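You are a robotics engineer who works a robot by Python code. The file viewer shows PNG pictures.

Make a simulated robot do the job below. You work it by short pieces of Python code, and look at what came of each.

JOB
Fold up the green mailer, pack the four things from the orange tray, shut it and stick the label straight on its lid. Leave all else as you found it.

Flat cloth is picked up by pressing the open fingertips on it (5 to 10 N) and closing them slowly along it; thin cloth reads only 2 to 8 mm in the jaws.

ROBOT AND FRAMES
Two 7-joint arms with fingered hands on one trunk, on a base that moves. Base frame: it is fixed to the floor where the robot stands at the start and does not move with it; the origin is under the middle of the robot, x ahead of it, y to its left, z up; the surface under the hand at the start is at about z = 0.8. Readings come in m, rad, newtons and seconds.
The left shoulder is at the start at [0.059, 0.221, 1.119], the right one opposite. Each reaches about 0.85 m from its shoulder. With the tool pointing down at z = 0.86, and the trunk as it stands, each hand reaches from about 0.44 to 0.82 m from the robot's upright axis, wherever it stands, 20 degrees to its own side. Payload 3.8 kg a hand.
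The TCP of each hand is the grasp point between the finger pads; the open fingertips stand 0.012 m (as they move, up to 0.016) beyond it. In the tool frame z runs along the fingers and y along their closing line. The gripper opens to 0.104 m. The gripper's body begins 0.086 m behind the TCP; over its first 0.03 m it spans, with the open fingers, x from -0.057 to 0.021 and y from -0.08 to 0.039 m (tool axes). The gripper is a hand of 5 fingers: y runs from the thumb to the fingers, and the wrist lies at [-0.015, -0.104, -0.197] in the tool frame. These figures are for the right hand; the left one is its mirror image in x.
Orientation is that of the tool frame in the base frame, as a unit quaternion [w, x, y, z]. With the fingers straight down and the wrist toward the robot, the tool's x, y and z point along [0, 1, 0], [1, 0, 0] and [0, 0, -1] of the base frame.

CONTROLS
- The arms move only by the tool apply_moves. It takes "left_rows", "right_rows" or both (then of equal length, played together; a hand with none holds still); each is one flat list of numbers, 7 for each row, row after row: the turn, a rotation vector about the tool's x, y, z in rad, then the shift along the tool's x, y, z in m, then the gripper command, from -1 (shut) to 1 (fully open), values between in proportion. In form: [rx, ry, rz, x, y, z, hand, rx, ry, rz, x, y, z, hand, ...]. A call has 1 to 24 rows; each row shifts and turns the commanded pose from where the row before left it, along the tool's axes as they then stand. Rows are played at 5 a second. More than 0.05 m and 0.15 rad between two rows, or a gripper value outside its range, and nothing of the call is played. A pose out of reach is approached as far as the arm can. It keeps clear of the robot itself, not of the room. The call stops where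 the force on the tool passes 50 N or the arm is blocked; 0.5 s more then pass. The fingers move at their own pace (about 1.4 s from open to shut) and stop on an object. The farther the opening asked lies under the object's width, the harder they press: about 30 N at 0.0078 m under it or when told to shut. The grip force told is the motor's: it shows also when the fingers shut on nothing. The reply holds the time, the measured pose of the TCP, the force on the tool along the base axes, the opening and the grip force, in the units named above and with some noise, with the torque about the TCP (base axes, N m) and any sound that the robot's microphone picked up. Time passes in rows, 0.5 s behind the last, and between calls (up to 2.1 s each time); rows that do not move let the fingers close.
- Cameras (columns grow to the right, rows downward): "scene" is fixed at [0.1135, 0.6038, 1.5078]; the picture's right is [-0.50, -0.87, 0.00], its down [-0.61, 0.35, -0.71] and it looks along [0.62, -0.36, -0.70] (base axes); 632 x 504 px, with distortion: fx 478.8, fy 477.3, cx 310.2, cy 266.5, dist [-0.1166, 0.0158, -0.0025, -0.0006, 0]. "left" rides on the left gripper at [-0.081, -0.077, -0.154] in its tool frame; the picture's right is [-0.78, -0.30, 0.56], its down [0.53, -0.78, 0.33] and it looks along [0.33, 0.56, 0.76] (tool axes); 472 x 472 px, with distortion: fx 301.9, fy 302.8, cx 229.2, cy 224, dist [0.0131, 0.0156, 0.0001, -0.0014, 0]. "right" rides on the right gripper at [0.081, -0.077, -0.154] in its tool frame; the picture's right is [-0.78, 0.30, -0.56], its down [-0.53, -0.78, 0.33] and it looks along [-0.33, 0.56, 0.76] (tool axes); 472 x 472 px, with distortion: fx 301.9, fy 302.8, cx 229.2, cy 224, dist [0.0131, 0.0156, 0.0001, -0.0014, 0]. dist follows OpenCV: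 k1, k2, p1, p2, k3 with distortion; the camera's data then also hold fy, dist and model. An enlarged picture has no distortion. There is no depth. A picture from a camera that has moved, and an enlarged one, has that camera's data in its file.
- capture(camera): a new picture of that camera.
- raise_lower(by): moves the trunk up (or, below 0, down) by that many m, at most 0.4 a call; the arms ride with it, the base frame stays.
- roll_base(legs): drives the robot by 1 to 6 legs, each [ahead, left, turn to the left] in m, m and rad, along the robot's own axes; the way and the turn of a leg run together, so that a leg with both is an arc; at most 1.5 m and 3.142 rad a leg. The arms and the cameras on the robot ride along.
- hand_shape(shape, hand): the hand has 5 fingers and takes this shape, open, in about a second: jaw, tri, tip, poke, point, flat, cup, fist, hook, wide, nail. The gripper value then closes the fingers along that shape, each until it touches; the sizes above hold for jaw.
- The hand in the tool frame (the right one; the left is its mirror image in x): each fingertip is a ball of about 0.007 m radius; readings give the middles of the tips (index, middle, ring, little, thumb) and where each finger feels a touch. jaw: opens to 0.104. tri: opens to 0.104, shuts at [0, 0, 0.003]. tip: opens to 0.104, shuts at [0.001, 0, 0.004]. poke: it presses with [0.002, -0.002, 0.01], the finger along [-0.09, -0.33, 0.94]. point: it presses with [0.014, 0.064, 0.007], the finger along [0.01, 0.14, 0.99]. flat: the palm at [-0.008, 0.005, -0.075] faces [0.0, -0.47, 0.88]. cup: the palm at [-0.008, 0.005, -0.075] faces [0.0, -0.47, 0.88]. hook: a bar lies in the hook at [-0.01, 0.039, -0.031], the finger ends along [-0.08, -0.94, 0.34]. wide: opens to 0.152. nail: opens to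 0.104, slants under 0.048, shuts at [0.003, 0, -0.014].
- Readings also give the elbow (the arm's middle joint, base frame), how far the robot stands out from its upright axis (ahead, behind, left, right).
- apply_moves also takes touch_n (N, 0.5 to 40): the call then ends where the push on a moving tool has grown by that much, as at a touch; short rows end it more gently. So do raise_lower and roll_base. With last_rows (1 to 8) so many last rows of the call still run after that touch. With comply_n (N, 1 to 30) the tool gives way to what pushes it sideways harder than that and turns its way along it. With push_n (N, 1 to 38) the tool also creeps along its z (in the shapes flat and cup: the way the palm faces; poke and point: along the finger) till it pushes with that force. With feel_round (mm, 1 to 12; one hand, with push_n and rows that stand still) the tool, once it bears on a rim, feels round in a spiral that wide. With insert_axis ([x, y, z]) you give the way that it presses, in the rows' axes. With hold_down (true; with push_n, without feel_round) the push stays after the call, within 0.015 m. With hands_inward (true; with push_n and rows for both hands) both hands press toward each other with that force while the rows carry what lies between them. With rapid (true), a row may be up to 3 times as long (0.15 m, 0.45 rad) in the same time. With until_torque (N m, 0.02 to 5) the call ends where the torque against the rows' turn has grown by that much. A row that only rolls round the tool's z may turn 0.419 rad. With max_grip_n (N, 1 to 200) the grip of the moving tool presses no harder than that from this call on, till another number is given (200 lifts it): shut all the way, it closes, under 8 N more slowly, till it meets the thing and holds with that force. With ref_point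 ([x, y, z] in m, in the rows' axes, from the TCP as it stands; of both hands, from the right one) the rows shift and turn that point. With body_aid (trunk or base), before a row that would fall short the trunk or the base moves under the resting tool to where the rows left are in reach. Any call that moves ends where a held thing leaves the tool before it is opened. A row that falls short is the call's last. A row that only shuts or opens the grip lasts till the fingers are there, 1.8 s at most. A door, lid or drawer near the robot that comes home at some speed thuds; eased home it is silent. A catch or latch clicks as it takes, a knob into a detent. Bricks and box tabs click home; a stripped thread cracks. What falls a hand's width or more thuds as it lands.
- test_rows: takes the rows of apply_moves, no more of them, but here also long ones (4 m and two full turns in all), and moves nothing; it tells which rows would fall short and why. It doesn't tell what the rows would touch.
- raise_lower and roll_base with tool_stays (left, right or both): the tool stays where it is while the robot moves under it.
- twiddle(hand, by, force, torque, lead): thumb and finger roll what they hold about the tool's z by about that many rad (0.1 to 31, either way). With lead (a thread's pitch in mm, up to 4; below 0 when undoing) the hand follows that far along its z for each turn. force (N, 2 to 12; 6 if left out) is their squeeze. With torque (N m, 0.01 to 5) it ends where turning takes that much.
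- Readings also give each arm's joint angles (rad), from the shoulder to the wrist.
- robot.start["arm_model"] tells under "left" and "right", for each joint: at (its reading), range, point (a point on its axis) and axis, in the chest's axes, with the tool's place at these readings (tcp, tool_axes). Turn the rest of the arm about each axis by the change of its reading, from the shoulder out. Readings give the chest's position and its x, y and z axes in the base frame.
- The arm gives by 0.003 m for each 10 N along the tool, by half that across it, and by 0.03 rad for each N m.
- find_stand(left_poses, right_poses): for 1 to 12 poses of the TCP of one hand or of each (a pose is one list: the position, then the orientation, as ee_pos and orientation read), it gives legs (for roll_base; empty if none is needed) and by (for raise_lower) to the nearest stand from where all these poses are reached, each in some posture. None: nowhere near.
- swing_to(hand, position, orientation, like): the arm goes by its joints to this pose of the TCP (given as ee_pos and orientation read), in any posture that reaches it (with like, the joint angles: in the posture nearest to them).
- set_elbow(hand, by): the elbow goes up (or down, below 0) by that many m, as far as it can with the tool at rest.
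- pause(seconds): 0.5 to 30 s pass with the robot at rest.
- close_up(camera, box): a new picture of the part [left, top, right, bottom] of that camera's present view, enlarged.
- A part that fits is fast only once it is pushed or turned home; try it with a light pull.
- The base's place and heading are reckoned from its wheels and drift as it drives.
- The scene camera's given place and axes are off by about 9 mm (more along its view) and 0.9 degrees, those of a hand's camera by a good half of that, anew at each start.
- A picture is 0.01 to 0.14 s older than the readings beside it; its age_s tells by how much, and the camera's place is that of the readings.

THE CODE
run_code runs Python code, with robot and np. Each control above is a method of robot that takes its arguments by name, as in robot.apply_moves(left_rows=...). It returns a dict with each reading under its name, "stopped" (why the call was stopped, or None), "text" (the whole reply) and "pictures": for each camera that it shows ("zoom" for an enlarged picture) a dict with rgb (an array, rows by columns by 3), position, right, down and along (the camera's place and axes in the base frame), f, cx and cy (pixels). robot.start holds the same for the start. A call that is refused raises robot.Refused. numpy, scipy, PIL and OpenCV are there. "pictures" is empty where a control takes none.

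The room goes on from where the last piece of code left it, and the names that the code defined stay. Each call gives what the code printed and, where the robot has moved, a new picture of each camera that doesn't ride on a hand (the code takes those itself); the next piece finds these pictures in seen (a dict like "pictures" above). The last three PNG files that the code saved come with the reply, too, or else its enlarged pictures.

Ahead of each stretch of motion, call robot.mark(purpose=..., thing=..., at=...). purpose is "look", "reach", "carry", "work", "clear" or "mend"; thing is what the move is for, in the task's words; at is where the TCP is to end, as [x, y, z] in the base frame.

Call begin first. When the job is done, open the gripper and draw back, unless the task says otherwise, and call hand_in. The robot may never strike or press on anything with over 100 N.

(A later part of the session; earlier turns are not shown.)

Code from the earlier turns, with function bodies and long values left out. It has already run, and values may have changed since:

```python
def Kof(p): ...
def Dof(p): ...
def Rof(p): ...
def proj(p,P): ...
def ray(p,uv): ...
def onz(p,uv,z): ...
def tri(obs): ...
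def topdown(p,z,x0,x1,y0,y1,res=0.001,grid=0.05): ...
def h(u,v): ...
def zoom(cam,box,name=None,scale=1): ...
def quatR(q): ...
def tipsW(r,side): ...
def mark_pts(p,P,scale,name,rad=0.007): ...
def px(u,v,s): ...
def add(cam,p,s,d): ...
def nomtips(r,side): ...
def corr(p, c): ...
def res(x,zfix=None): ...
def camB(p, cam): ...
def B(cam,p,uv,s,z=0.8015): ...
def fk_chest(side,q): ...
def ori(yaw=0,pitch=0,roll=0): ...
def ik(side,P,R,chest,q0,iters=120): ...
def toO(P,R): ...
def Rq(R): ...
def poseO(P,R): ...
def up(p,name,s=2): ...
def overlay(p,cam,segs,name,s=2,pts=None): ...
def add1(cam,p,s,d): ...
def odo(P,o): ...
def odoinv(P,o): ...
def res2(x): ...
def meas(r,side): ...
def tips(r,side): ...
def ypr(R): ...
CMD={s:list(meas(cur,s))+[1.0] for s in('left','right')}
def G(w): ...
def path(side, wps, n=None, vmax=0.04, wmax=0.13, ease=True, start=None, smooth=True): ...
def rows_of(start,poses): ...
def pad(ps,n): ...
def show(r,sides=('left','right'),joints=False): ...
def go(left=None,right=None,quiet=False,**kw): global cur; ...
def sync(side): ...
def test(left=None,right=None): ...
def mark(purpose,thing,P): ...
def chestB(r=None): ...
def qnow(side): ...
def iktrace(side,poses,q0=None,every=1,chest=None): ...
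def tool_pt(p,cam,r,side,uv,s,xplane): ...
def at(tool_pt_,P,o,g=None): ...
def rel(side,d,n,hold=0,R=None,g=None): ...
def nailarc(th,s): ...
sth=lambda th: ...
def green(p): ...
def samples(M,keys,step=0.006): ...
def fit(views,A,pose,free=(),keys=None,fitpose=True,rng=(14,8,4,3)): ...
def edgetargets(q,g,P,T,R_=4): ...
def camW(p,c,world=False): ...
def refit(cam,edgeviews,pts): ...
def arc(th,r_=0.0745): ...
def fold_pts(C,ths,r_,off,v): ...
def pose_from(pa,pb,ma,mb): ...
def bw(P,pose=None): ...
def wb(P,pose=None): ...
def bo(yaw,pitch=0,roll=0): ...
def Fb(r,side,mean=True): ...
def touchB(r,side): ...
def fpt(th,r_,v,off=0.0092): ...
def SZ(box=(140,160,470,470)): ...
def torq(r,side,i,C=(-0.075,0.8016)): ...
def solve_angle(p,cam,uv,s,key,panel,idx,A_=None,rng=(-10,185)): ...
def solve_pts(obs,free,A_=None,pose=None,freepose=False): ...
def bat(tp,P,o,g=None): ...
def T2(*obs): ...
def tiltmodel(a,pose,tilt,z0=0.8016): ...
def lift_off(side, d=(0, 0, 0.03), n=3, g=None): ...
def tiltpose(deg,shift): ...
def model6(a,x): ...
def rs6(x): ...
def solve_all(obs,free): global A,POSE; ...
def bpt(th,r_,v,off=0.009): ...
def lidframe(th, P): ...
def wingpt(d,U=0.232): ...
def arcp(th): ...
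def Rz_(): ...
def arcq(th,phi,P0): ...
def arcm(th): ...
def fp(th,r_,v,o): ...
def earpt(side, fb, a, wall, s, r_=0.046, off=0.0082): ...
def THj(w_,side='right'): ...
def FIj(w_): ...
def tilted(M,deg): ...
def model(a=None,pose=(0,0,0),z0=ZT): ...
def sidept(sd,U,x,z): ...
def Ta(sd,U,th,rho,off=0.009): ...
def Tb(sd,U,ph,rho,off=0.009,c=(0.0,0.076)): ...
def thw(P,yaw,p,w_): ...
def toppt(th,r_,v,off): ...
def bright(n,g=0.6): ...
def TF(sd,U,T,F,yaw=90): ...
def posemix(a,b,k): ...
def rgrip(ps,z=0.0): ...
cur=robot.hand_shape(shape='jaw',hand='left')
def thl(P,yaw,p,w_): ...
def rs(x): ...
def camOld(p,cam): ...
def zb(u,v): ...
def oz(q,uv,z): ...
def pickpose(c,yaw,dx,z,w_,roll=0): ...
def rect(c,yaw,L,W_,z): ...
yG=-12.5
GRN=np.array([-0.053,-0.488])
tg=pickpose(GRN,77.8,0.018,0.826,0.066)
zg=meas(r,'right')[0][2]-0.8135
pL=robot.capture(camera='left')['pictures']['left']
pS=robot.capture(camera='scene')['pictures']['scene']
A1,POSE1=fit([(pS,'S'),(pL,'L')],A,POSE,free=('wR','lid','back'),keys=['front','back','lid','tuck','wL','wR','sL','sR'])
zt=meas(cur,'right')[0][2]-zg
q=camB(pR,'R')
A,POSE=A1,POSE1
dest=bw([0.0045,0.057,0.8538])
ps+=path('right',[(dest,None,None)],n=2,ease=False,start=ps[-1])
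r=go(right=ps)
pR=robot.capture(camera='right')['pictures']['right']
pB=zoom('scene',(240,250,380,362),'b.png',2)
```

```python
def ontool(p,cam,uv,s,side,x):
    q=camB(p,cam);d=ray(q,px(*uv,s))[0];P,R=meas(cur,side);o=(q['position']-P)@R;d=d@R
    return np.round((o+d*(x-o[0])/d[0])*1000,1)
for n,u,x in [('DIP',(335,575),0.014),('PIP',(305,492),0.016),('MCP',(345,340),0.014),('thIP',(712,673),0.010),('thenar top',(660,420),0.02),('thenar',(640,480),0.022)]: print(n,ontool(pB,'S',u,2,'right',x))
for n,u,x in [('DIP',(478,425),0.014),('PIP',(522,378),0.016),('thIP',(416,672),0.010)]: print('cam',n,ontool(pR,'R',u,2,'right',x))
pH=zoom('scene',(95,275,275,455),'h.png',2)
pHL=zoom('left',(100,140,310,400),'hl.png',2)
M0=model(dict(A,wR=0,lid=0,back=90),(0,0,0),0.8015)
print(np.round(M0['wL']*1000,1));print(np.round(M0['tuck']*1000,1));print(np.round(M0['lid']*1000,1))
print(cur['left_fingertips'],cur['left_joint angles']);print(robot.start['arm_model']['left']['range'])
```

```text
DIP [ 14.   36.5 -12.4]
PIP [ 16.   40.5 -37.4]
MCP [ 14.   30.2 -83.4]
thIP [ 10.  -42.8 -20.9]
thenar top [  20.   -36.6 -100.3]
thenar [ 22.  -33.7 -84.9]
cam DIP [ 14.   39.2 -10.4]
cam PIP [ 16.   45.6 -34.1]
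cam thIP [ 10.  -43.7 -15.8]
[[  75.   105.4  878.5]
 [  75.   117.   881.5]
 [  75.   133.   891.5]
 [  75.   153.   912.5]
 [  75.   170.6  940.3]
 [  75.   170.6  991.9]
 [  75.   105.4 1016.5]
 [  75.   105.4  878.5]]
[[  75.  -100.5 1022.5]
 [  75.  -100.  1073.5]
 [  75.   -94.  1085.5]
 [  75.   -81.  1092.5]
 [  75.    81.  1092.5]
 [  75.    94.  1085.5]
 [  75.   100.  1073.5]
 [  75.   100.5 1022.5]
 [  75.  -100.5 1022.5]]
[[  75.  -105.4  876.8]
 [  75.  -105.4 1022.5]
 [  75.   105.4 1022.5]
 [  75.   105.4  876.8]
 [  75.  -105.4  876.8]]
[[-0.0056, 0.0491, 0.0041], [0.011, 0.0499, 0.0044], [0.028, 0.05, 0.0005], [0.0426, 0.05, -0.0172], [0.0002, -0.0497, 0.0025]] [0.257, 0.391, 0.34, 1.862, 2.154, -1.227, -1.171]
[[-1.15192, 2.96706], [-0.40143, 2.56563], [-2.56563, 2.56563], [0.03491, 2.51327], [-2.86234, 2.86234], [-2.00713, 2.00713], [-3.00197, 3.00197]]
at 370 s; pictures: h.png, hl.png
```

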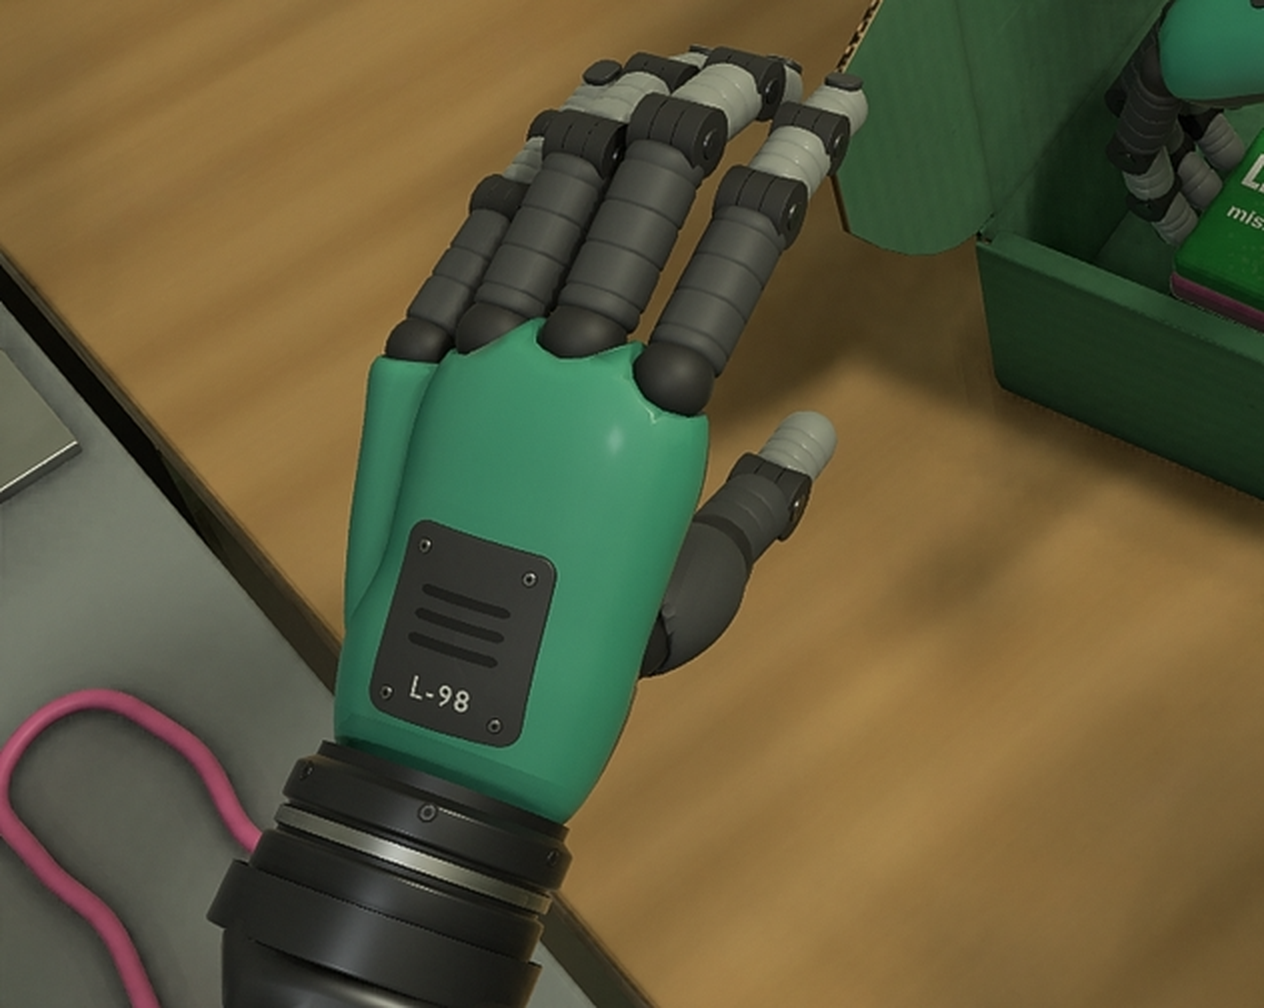

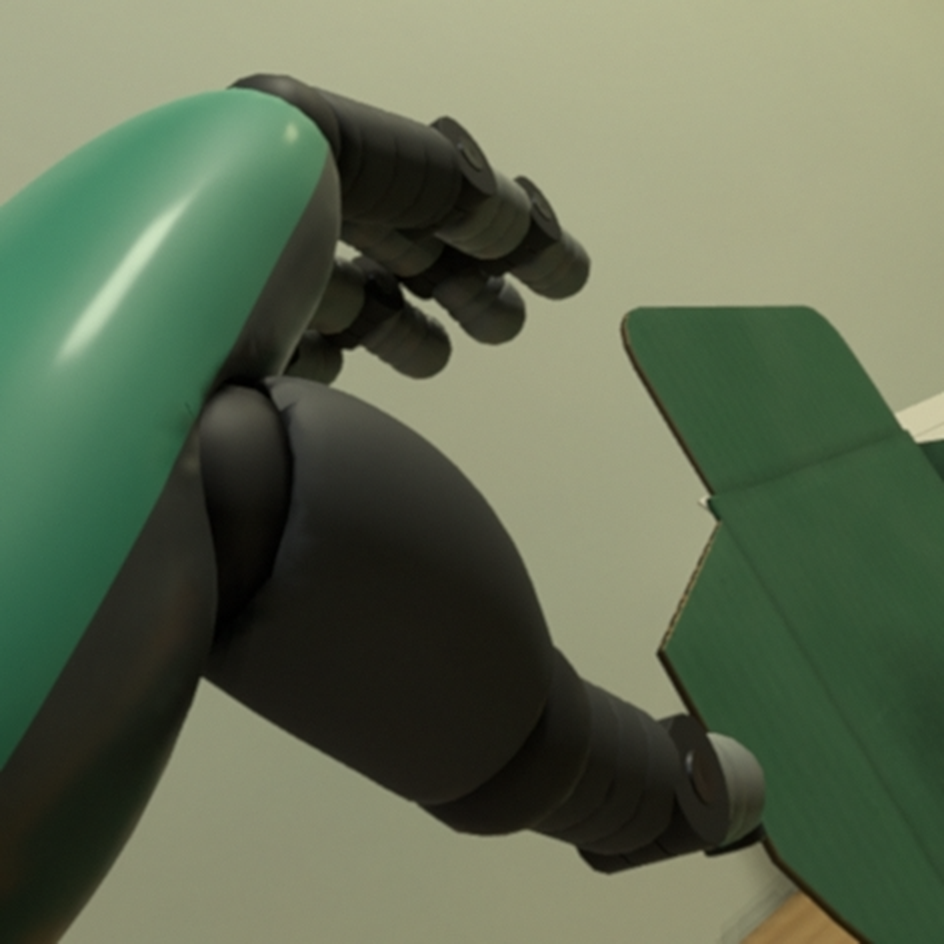

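```python
P,R=meas(cur,'left')
for n,a,b in [('DIP',(838,143),(541,210)),('PIP',(793,212),(470,157)),('MCP',(673,378),(275,135)),('thIP',(797,507),(700,775)),('thMCP',(718,552),(500,738)),('thenar',(675,600),(385,585)),('tip',(835,107),(555,262)),('thtip',(806,440),(716,785))]:
    X,e=tri([(camB(pH,'S'),px(*a,2)),(camB(pHL,'L'),px(*b,2))]);print(n,np.round((X-P)@R*1000,1),np.abs(e).max())
q=camB(pHL,'L');print(q['f'],np.round((q['position']-P)@R*1000,1))
```

```text
DIP [-13.7  52.8 -10.8] 0.2
PIP [-15.8  49.5 -35.9] 0.0
MCP [-10.6  31.7 -78.1] 0.8
thIP [ -8.3 -49.3 -18.7] 0.1
thMCP [ -1.9 -42.2 -48.7] 6.1
thenar [ -9.1 -31.5 -75.6] 3.5
tip [-6.  52.3  3.6] 0.6
thtip [  0.4 -47.2   2.9] 0.7
552.4 [ -75.8  -77.  -159.1]
at 370 s; pictures: none, as the robot has not moved
```

```python
def handpts(w,side):
    w=w*1000;yD=38+(w-50)*12.3/35;yP=43+(w-50)*4/35;yI=-43-(w-50)*8.8/35
    F={'i':[(6,w/2+7,4,7.2),(6.5,yD,-11,8.5),(7.5,yP,-35.5,9.5),(10.6,29,-78,10.5)],
       'm':[(-11.2,w/2+7,4,7.2),(-11,yD+6,-8,8.5),(-10,yP+12,-31,9.5),(-9,33,-76,10.5)],
       'r':[(-27.5,w/2+8,0,7.2),(-28,yD+4,-13,8.5),(-28,yP+6,-36,9.5),(-28,28,-78,10.5)],
       'l':[(-43,w/2+8,-15,7),(-44,yD,-28,8),(-46,yP-4,-48,8.5),(-47,22,-84,10)],
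       't':[(0,-w/2-8,2.8,7.5),(0,yI,-18.5,9.5),(2,-44.5,-49,12),(8,-34,-76,17),(6,-36,-102,16)],
       'p1':[(8,25,-82,14),(4,-38,-122,18)],'p2':[(-16,27,-81,14),(-15,-38,-122,20)],'p3':[(-44,18,-87,13),(-36,-38,-122,18)],
       'w':[(-15,-55,-145,36),(-15,-104,-197,40)],'c':[(81,-77,-159,24),(25,-85,-175,10)]}
    out={}
    for k,v in F.items():
        v=np.array(v,float)/1000
        if side=='left': v[:,0]*=-1
        for j in range(len(v)-1): out[k+str(j)]=np.linspace(v[j],v[j+1],7)
    return out
def pdist(X,poly):
    # distance of points X to planar polygon (closed list)
    poly=np.array(poly,float);c=poly[:-1].mean(0);u,s,vt=np.linalg.svd(poly[:-1]-c);n=vt[2]
    a=(poly-c)@vt[:2].T;x=(X-c)@vt[:2].T;h=(X-c)@n
    e=a[1:]-a[:-1];t=np.clip(((x[:,None]-a[None,:-1])*e).sum(2)/((e*e).sum(1)+1e-12),0,1);dd=np.linalg.norm(x[:,None]-a[None,:-1]-t[...,None]*e,axis=2).min(1)
    cr=e[None,:,0]*(x[:,None,1]-a[None,:-1,1])-e[None,:,1]*(x[:,None,0]-a[None,:-1,0]);ins=(cr>=-1e-9).all(1)|(cr<=1e-9).all(1)
    return np.hypot(np.where(ins,0,dd),h)
def clear(side,P,R,w,Aa,keys,lim=6,pose=None):
    M=model(Aa,pose or POSE,0.8015);res=[]
    for k,v in handpts(w,side).items():
        X=P+v[:,:3]@R.T
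        for kk in keys:
            d=(pdist(X,M[kk])-v[:,3]-0.0013)*1000;j=d.argmin()
            if d[j]<lim: res.append((round(float(d[j]),1),k+'.'+str(j),kk))
    return sorted(res)
def hh(Pl,Rl,wl,Pr,Rr,wr):
    a=handpts(wl,'left');b=handpts(wr,'right');best=(9,)
    for k,v in a.items():
        for k2,v2 in b.items():
            d=(np.linalg.norm((Pl+v[:,:3]@Rl.T)[:,None]-(Pr+v2[:,:3]@Rr.T)[None],axis=2)-v[:,3][:,None]-v2[:,3][None]).min()
            if d<best[0]: best=(round(float(d),3),k,k2)
    return best
A0=dict(A,lid=0,back=90,wL=0,tuck=0)
print(np.round(model(dict(A0,tuck=45),(0,0,0),0.8015)['tuck'][3]*1000,1))
from scipy.optimize import fsolve
wT=0.060;CR=np.array([0.075,0.0,1.0225])
def tuckpose(th,d,yo,pit,gi=0,gt=0,vth=0.083):
    t=np.radians(th);e=np.array([-np.sin(t),0,np.cos(t)]);n=np.array([np.cos(t),0,np.sin(t)]);H=handpts(wT,'left');I=H['i0'][0,:3];T=H['t0']
    def mk(ro):
        R=ori(-90+yo,pit,ro);P=CR+e*d+n*(0.0085+gi)-R@I;P[1]=vth-(R@T[0,:3])[1];return P,R
    f=lambda ro:(lambda P,R:((P+T[:,:3]@R.T)[:,0]+T[:,3]).max()-(0.075-0.0013-gt))(*mk(ro[0]))
    ro=fsolve(f,[th*0.5-14])[0];P,R=mk(ro);return bw(P),bo(-90+yo,pit,ro),ro,P+R@T[0,:3],P+R@I
for th,d,yo,gi,gt in [(0,0.044,12,0.009,0.009),(0,0.048,7,0,0),(20,0.049,6,0,0),(40,0.050,6,0,0),(60,0.051,6,0,0),(80,0.052,6,0,0.001),(105,0.053,6,0,0.003)]:
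    P,R,ro,T,I=tuckpose(th,d,yo,76,gi,gt)
    print(th,'roll',round(ro),'thumb',np.round(T*1000),'index',np.round(I*1000),clear('left',P,R,wT,dict(A0,tuck=th),['lid','tuck','wL','sL'],4))
```

```text
[  25.5  -81.  1072. ]
0 roll -31 thumb [  57.   83. 1001.] index [  92.   71. 1066.] []
0 roll -17 thumb [ 66.  83. 999.] index [  83.   66. 1070.] [(-2.7, 'i1.4', 'tuck'), (-1.1, 'i0.6', 'tuck'), (0.0, 't0.0', 'lid'), (0.1, 'i2.0', 'tuck'), (1.3, 't1.0', 'lid'), (1.4, 't0.6', 'wL'), (1.4, 't1.0', 'wL'), (1.9, 't2.0', 'wL')]
20 roll -3 thumb [ 66.  83. 999.] index [  66.   64. 1071.] [(-0.5, 'i1.4', 'tuck'), (-0.0, 'i0.0', 'tuck'), (0.0, 't0.0', 'lid'), (0.5, 't0.6', 'wL'), (0.5, 't1.0', 'lid'), (0.5, 't1.0', 'wL'), (1.2, 'i2.0', 'tuck'), (2.6, 't2.0', 'wL')]
40 roll 10 thumb [ 66.  83. 996.] index [  49.   62. 1066.] [(-0.0, 'i0.0', 'tuck'), (0.0, 't0.6', 'lid'), (0.0, 't0.6', 'wL'), (0.0, 't1.0', 'lid'), (0.0, 't1.0', 'wL'), (1.2, 'i1.0', 'tuck'), (3.0, 'i2.0', 'tuck')]
60 roll 22 thumb [ 66.  83. 990.] index [  35.   60. 1055.] [(-0.0, 'i0.0', 'tuck'), (0.0, 't0.6', 'lid'), (0.0, 't0.6', 'wL'), (0.0, 't1.0', 'lid'), (0.0, 't1.0', 'wL'), (2.5, 'i1.0', 'tuck')]
80 roll 30 thumb [ 64.  83. 980.] index [  25.   59. 1040.] [(0.0, 'i0.0', 'tuck'), (1.0, 't0.6', 'lid'), (1.0, 't0.6', 'wL'), (1.0, 't1.0', 'lid'), (1.0, 't1.0', 'wL')]
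105 roll 32 thumb [ 62.  83. 958.] index [  22.   59. 1017.] [(-0.0, 'i0.0', 'tuck'), (3.0, 't0.6', 'lid'), (3.0, 't0.6', 'wL'), (3.0, 't1.0', 'lid'), (3.0, 't1.0', 'wL')]
at 370 s; pictures: none, as the robot has not moved
```

```python
TK=[(0,0.048,3,0,0),(20,0.049,5,0,0),(40,0.050,7,0,0),(60,0.051,8,0,0.0005),(80,0.052,8,0,0.002),(105,0.053,8,0,0.004)]
for th,d,yo,gi,gt in TK:
    P,R,ro,T,I=tuckpose(th,d,yo,76,gi,gt,0.079)
    print(th,'roll',round(ro),np.round(T*1000),np.round(I*1000),[c for c in clear('left',P,R,wT,dict(A0,tuck=th),['lid','tuck','wL','sL'],12) if c[0]<1 or c[1][0] not in 'ti'])
Pp,Rp=tuckpose(0,0.045,9,76,0.008,0.008,0.079)[:2]
vW=bw([0,1,0])-bw([0,0,0]);uW=bw([1,0,0])-bw([0,0,0])
pl=path('left',[(Pp+vW*0.115,Rp,G(wT)),(Pp,None,None)],vmax=0.03,smooth=False)
print(len(pl),[clear('left',p[0],p[1],(p[2]+1)*0.052,A0,['lid','tuck','wL','sL'],5)[:1] for p in pl])
fold=[[*tuckpose(th,d,yo,76,gi,gt,0.079)[:2],G(wT)] for th,d,yo,gi,gt in TK]
iktrace('left',pl[::3]+[pl[-1]]+fold)
P0=CMD['right'][0];HOLD=bw([0.006,-0.047,0.8145]);Rh=bo(0,0,-3)
pr=[[P0+[0,0,0.0008*i],CMD['right'][1],G(0.070)] for i in (1,2)]
pr+=path('right',[(bw([0.005,0.050,0.869]),None,None),(bw([0.005,-0.02,0.868]),None,None),(bw([0.006,-0.046,0.85]),Rh,None),(HOLD,None,None)],vmax=0.025,start=pr[-1])
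print(len(pr),[clear('right',p[0],p[1],0.07,A,['lid','back','front','iR','wR'],6)[:1] for p in pr])
print([hh(f[0],f[1],wT,HOLD,Rh,0.07) for f in fold])
```

```text
0 roll -18 [  66.   79. 1000.] [  83.   61. 1070.] [(-1.7, 't2.1', 'wL'), (-1.6, 't1.6', 'wL'), (-0.5, 'i1.5', 'tuck'), (-0.2, 't1.1', 'lid'), (-0.0, 'i0.6', 'tuck'), (-0.0, 'i2.0', 'tuck'), (0.0, 't0.6', 'lid'), (0.7, 't0.6', 'wL')]
20 roll -3 [ 66.  79. 999.] [  66.   60. 1071.] [(-0.0, 'i0.0', 'tuck'), (-0.0, 'i1.5', 'tuck'), (0.0, 't0.0', 'lid'), (0.1, 't1.0', 'lid'), (0.3, 't1.1', 'wL'), (0.4, 'i2.0', 'tuck'), (0.8, 't0.6', 'wL')]
40 roll 11 [ 66.  79. 996.] [  49.   57. 1066.] [(-0.0, 'i0.0', 'tuck'), (0.0, 't0.0', 'lid'), (0.3, 't1.0', 'lid'), (0.9, 'i1.0', 'tuck')]
60 roll 23 [ 66.  79. 991.] [  35.   55. 1055.] [(-0.0, 'i0.0', 'tuck'), (0.5, 't0.0', 'lid'), (0.8, 't1.0', 'lid')]
80 roll 31 [ 64.  79. 981.] [  25.   54. 1040.] [(0.0, 'i0.0', 'tuck'), (11.2, 'm0.0', 'tuck')]
105 roll 32 [ 62.  79. 959.] [  22.   54. 1017.] [(-0.0, 'i0.0', 'tuck'), (5.1, 'm0.0', 'tuck'), (12.0, 'r0.0', 'tuck')]
10 [[], [], [], [], [], [], [], [], [], []]
0 [-0.041  0.209  1.021] [-64.  72.  -3.] e0.000 [ 0.33  0.23  0.41  1.85  1.99 -1.32 -1.06] elb [-0.4   0.3   0.85] wr [-0.12  0.41  0.98] d0.421
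1 [-0.004  0.189  1.031] [-63.  75. -22.] e0.000 [ 0.37  0.18  0.34  1.84  1.88 -1.15 -0.74] elb [-0.39  0.29  0.84] wr [-0.11  0.38  0.98] d0.424
2 [0.026 0.13  1.034] [-63.  76. -30.] e0.000 [ 0.4   0.17  0.16  1.83  1.79 -0.94 -0.63] elb [-0.38  0.28  0.85] wr [-0.08  0.32  0.98] d0.425
3 [0.045 0.071 1.034] [-63.  76. -30.] e0.000 [ 0.45  0.16 -0.01  1.8   1.75 -0.78 -0.65] elb [-0.37  0.27  0.85] wr [-0.06  0.26  0.98] d0.433
4 [0.045 0.071 1.034] [-63.  76. -30.] e0.000 [ 0.45  0.17 -0.02  1.8   1.76 -0.78 -0.66] elb [-0.37  0.27  0.85] wr [-0.06  0.26  0.98] d0.433
5 [0.046 0.069 1.035] [-69.  76. -18.] e0.000 [ 0.55  0.13  0.03  1.65  1.87 -1.   -0.92] elb [-0.34  0.26  0.86] wr [-0.03  0.27  0.98] d0.465
6 [0.038 0.066 1.036] [-67.  76.  -3.] e0.000 [ 0.54  0.11  0.04  1.67  1.89 -1.06 -1.17] elb [-0.34  0.26  0.86] wr [-0.03  0.27  0.98] d0.462
7 [0.03  0.062 1.033] [-65.  76.  11.] e0.000 [ 0.53  0.11  0.04  1.68  1.91 -1.12 -1.41] elb [-0.34  0.26  0.86] wr [-0.04  0.27  0.98] d0.458
8 [0.022 0.058 1.025] [-64.  76.  23.] e0.000 [ 0.53  0.12  0.03  1.69  1.92 -1.18 -1.62] elb [-0.35  0.26  0.86] wr [-0.04  0.27  0.98] d0.456
9 [0.017 0.056 1.013] [-64.  76.  31.] e0.000 [ 0.52  0.13  0.02  1.68  1.92 -1.23 -1.76] elb [-0.35  0.26  0.86] wr [-0.04  0.27  0.97] d0.458
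10 [0.014 0.055 0.991] [-64.  76.  32.] e0.000 [ 0.49  0.12  0.02  1.66  1.93 -1.26 -1.84] elb [-0.36  0.26  0.85] wr [-0.04  0.27  0.95] d0.464
11 [[(3.2, 'm1.6', 'lid')], [(3.2, 'm1.6', 'lid')], [(3.2, 'm1.6', 'lid')], [(2.9, 'm1.6', 'lid')], [(2.9, 'm1.6', 'lid')], [(3.2, 'm1.6', 'lid')], [(3.0, 'm1.6', 'lid')], [(2.0, 'm1.6', 'lid')], [(1.5, 'm1.6', 'back')], [(1.3, 'm1.6', 'back')], [(1.3, 'm1.6', 'back')]]
[(0.114, 't0', 'c0'), (0.114, 't0', 'c0'), (0.113, 't0', 'c0'), (0.106, 'i0', 'c0'), (0.089, 'i1', 'c0'), (0.072, 'i0', 'c0')]
at 370 s; pictures: none, as the robot has not moved
```

```python
TK[0]=(0,0.048,5,0,0);TK[1]=(20,0.049,6,0,0)
P0=CMD['right'][0];HOLD=bw([0.003,-0.047,0.8142])
pr=[[P0+[0,0,0.0008*i],CMD['right'][1],G(0.069)] for i in (1,2)]
pr+=path('right',[(bw([0.004,0.050,0.869]),None,None),(bw([0.003,-0.02,0.868]),None,None),(bw([0.003,-0.046,0.85]),Rh,None),(HOLD,None,None)],vmax=0.022,start=pr[-1])
pl=path('left',[(Pp+vW*0.115,Rp,G(wT)),(Pp,None,None)],n=len(pr),vmax=0.03,smooth=False)
mark('reach','mailer: hold its floor, take the tuck flap',HOLD)
r=go(pl,pr)
r=go(right=[CMD['right']]*5,push_n=22,hold_down=True)
pL=robot.capture(camera='left')['pictures']['left'];pS=robot.capture(camera='scene')['pictures']['scene']
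A,POSE=fit([(pS,'S'),(pL,'L')],A,POSE,free=('wR','lid','back'),keys=['front','back','lid','tuck','wL','wR','sL','sR'])
overlay(pL,'L',model(A,POSE,0.8015).values(),'l.png',2,pts=tips(cur,'left'))
print(np.round([wb(t)*1000 for t in tips(cur,'left')],1))
pB=zoom('scene',(170,160,420,360),'b.png',2)
```

```text
t 372.9 stopped: None
left P [  41.8   70.4 1033.9] ypr [-63.6  75.9 -29.1] dP [-3.4 -0.4 -0.3] F [-0.3  0.2 -0.2] w 0.0587 gf 0.1 
right P [  9.  -68.3 815.2] ypr [18.   0.4 -3. ] dP [-2.4  0.3  1. ] F [-0.1 -0.8  2.8] w 0.0682 gf 0.0 
  | right_touch: [[0.0088, 0.0446, 0.0122], -, -, -, [0.003, -0.047, 0.0106]]
  | left joints allow a turn about the tool's z of: [2.618, -0.175]
  | right joints allow a turn about the tool's z of: [1.745, -3.316]
t 374.4 stopped: None
right P [  9.6 -68.1 815. ] ypr [17.9  0.5 -3. ] dP [-1.8  0.5  0.8] F [-0.2 -2.2 22. ] w 0.0696 gf 0.0 
  | left_mean force: [0.4, -0.17, -0.22]
  | right_mean force: [0.14, -1.61, 18.08]
  | right_still pressing with: 22
  | right_touch: [[0.0101, 0.0446, 0.011], -, -, -, [0.0034, -0.048, 0.0113]]
  | right joints allow a turn about the tool's z of: [1.745, -3.316]
pose [ -5.9 -24.3] 17.74 {'wR': np.float64(48.9), 'lid': np.float64(3.5), 'back': np.float64(87.1)} n [134, 9] med 0.18
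[[  86.5   65.9 1067.9]
 [ 101.4   67.7 1059.5]
 [ 116.6   73.9 1052.8]
 [ 130.3   87.8 1050.4]
 [  55.7   80.4 1001.6]]
at 374 s; pictures: scene, l.png, b.png
```

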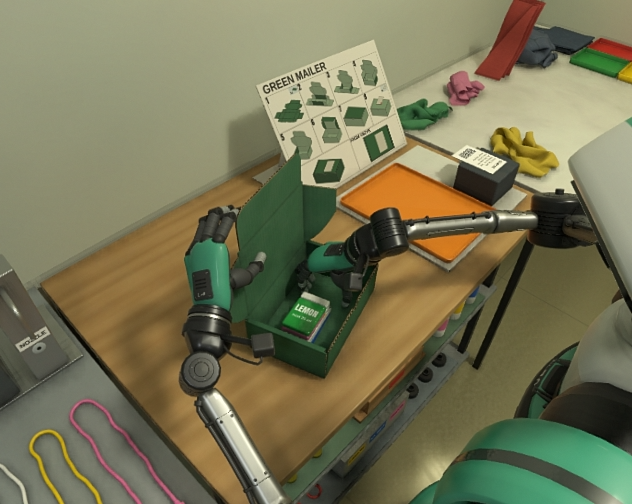

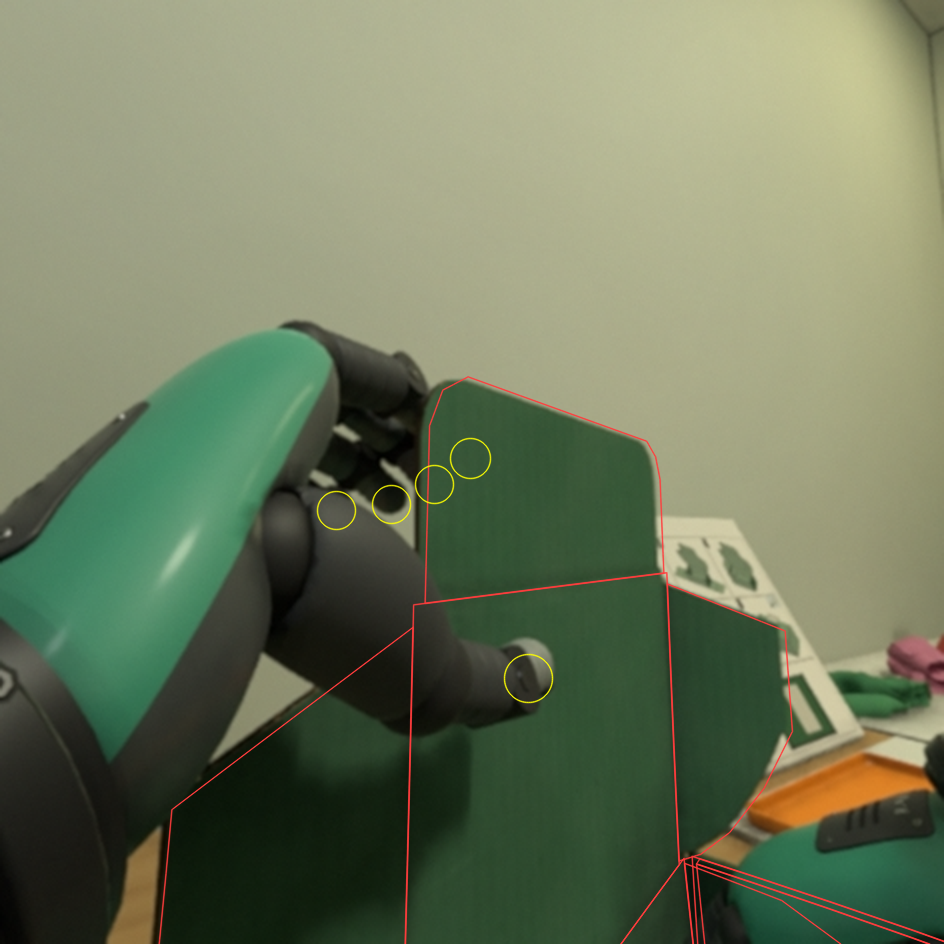

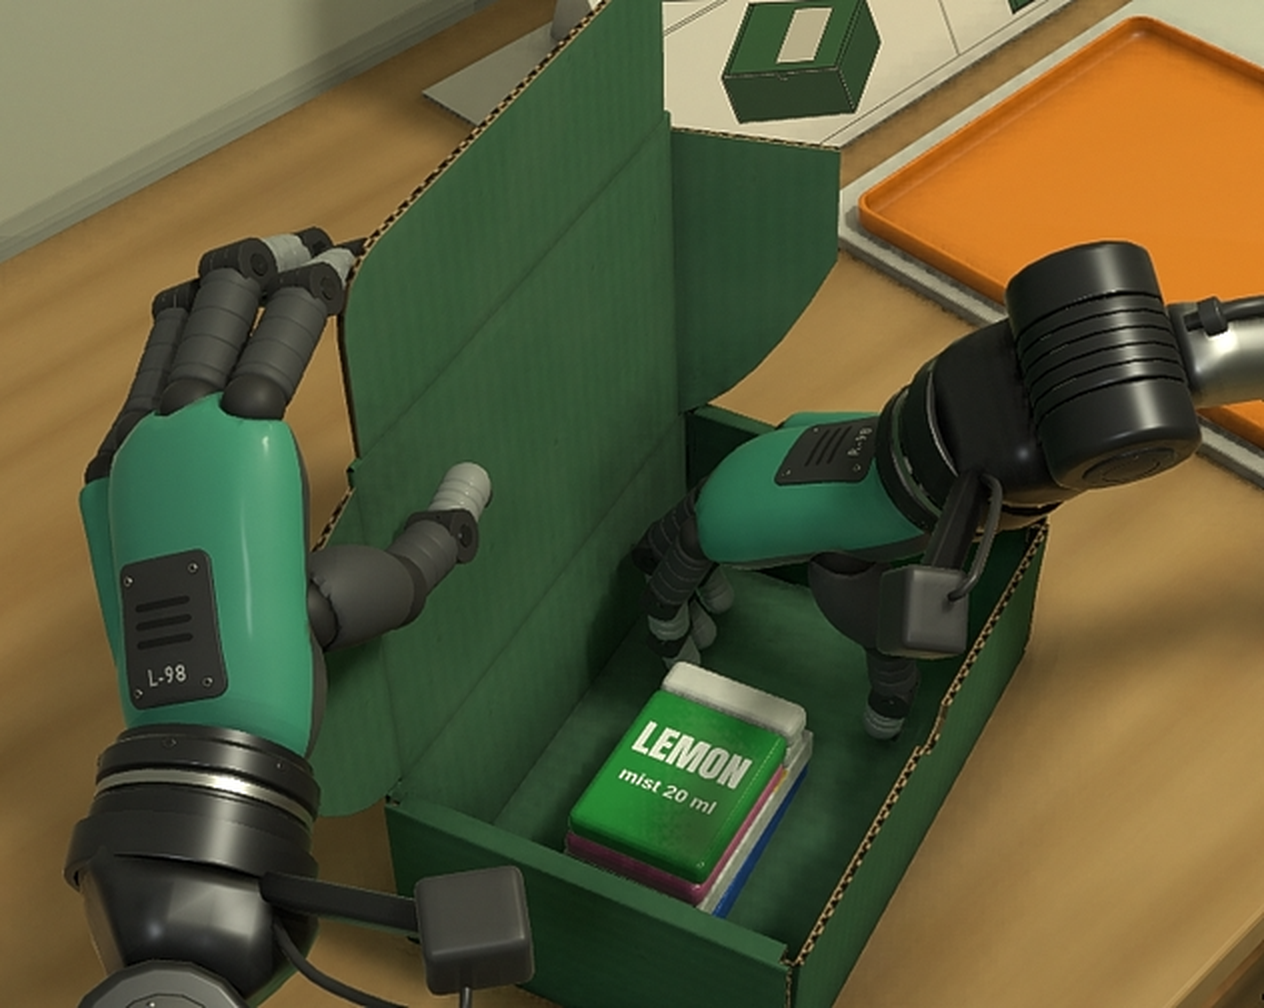

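```python
A.update(lid=0,back=89.5);sync('left')
TKa=np.array(TK)
def tk(th): 
    d,yo,gi,gt=[np.interp(th,TKa[:,0],TKa[:,k]) for k in range(1,5)]
    return [*tuckpose(th,d,yo,76,gi,gt,0.079)[:2],G(wT)]
ps=path('left',[tk(0)],n=2,ease=False)+[tk(t) for t in (8,17,26,35,44,52)]
mark('work','tuck flap of the mailer',tk(105)[0])
r=go(left=ps)
print(touchB(r,'left'),Fb(r,'left'),Fb(r,'right'));print(cur['left_fingertips'])
pL=robot.capture(camera='left')['pictures']['left']
overlay(pL,'L',model(dict(A,tuck=52),POSE,0.8015).values(),'l.png',2,pts=tips(cur,'left'))
pB=zoom('scene',(170,140,420,340));overlay(pB,'S',[v for k,v in model(dict(A,tuck=52),POSE,0.8015).items() if k in('lid','tuck','wL','wR','front')],'b.png',2)
```

```text
t 376.5 stopped: None
left P [  23.    60.6 1030.9] ypr [-64.3  76.5  17.3] dP [-2.   0.5  1.9] F [-2.9  1.6  1.7] w 0.0576 gf 0.1 
  | left_touch: [[-0.0097, 0.0363, 0.0028], -, -, -, [0.001, -0.0387, 0.0096]]
  | right_still pressing with: 22
  | right_touch: [[0.0087, 0.0459, 0.0108], [-0.0068, 0.0404, 0.0123], -, -, [0.0019, -0.0467, 0.0113]]
  | left joints allow a turn about the tool's z of: [2.094, -0.873]
[[35.6, 58.3, 1061.1], None, None, None, [66.1, 73.5, 993.1]] [-2.24  2.39  1.7 ] [-2.42 -0.52 20.  ]
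[[-0.0066, 0.0368, 0.0037], [0.0106, 0.0368, 0.0042], [0.0278, 0.0377, 0.0], [0.0427, 0.0402, -0.0126], [-0.0041, -0.0358, 0.0029]]
at 377 s; pictures: scene, l.png, b.png
```

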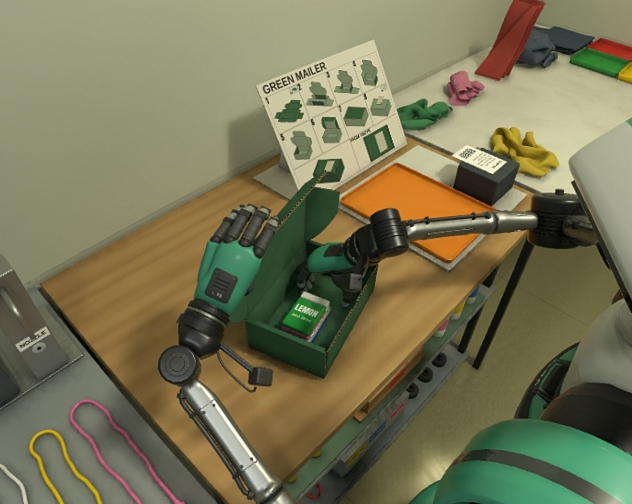

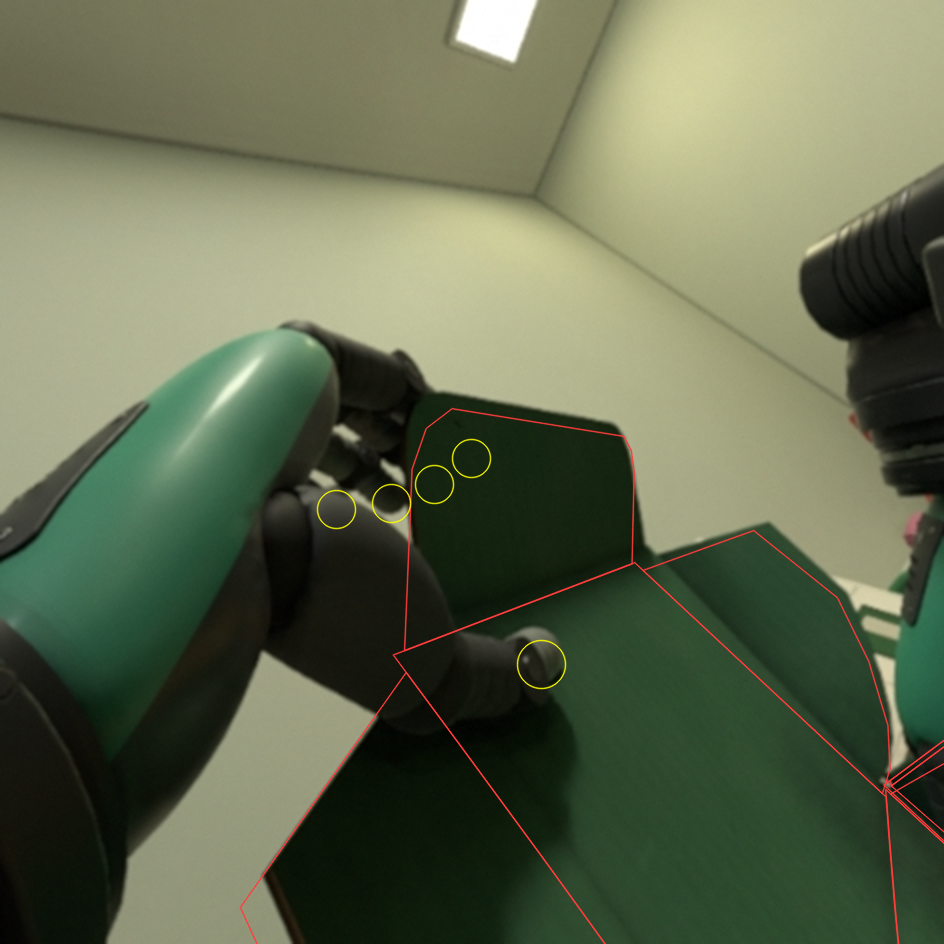

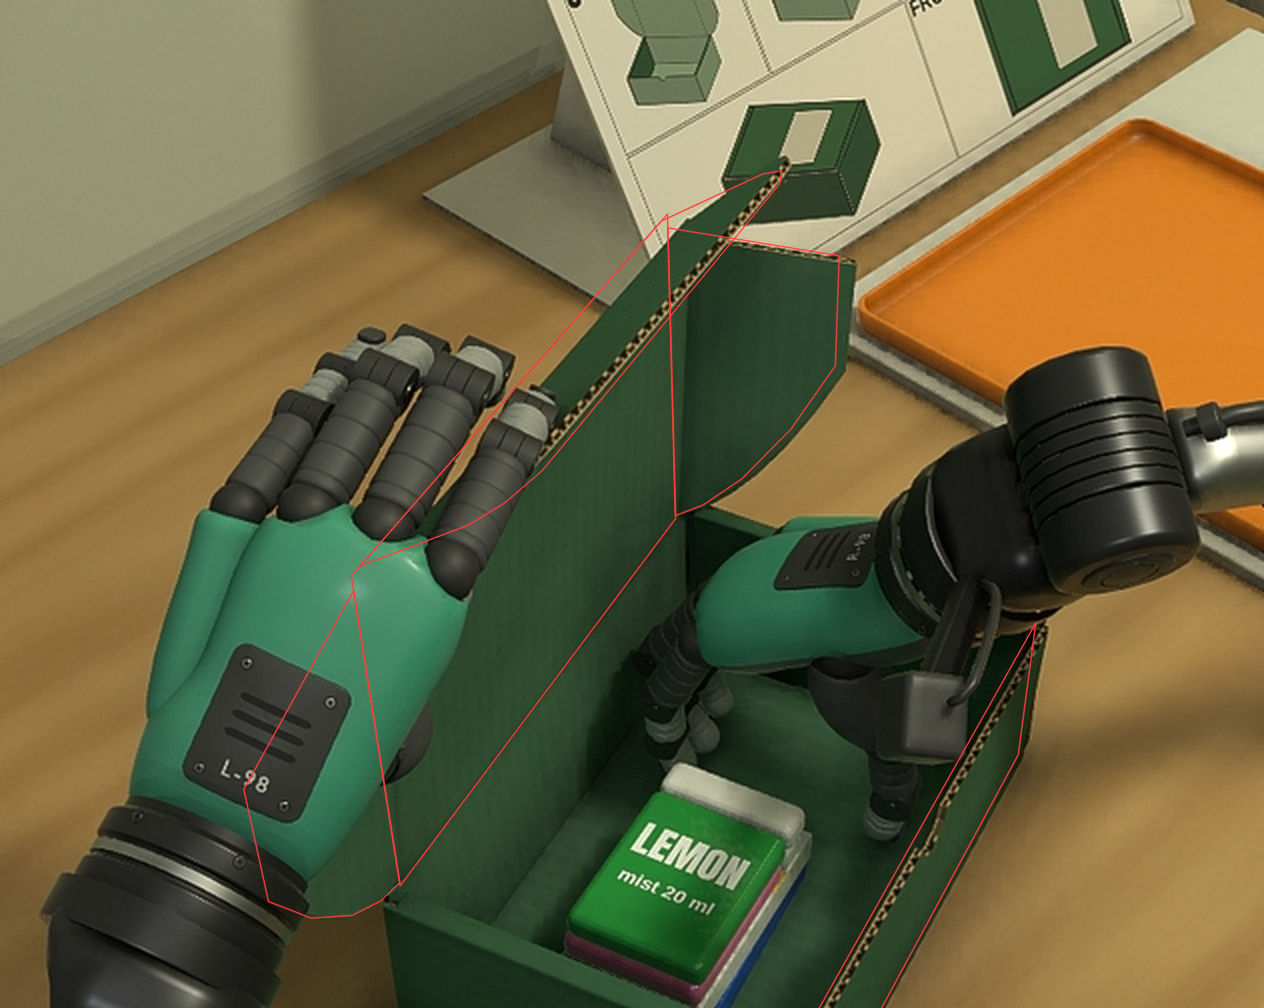

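```python
ps=[tk(t) for t in (58,67,76,85,94,101,105)]
r=go(left=ps)
print(touchB(r,'left'),Fb(r,'left'),Fb(r,'right'));print(cur['left_fingertips'])
pL=robot.capture(camera='left')['pictures']['left']
pB=zoom('scene',(170,140,420,340))
A1,_=fit([(pB,'S'),(pL,'L')],dict(A,tuck=100),POSE,free=('wR','lid','tuck'),keys=['lid','tuck','wL','wR'],fitpose=False)
overlay(pL,'L',model(A1,POSE,0.8015).values(),'l.png',2,pts=tips(cur,'left'))
overlay(pB,'S',[v for k,v in model(A1,POSE,0.8015).items() if k in('lid','tuck','wL','wR','front')],'b.png',2)
```

```text
t 378.9 stopped: None
left P [ 12.4  54.8 995. ] ypr [-63.9  76.5  32.3] dP [-1.7 -0.6  4.4] F [-1.5 -0.9  3.6] w 0.0449 gf 0.1 
  | left_touch: [[-0.0073, 0.0298, 0.0048], -, -, -, -]
  | right_still pressing with: 22
  | right_touch: [[0.0092, 0.045, 0.0109], -, -, -, [0.002, -0.0474, 0.0112]]
  | left joints allow a turn about the tool's z of: [1.92, -1.047]
[[22.4, 55.2, 1014.7], None, None, None, None] [-1.72 -0.39  3.6 ] [ 0.25 -0.17 22.1 ]
[[-0.0056, 0.0338, 0.0044], [0.0102, 0.0322, 0.003], [0.0284, 0.0342, 0.0], [0.0429, 0.0359, -0.0126], [-0.0009, -0.0195, 0.0019]]
pose [ -5.9 -24.3] 17.74 {'wR': np.float64(49.2), 'lid': np.float64(1.9), 'tuck': np.float64(98.9)} n [41, 2] med 0.06
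at 379 s; pictures: scene, l.png, b.png
```

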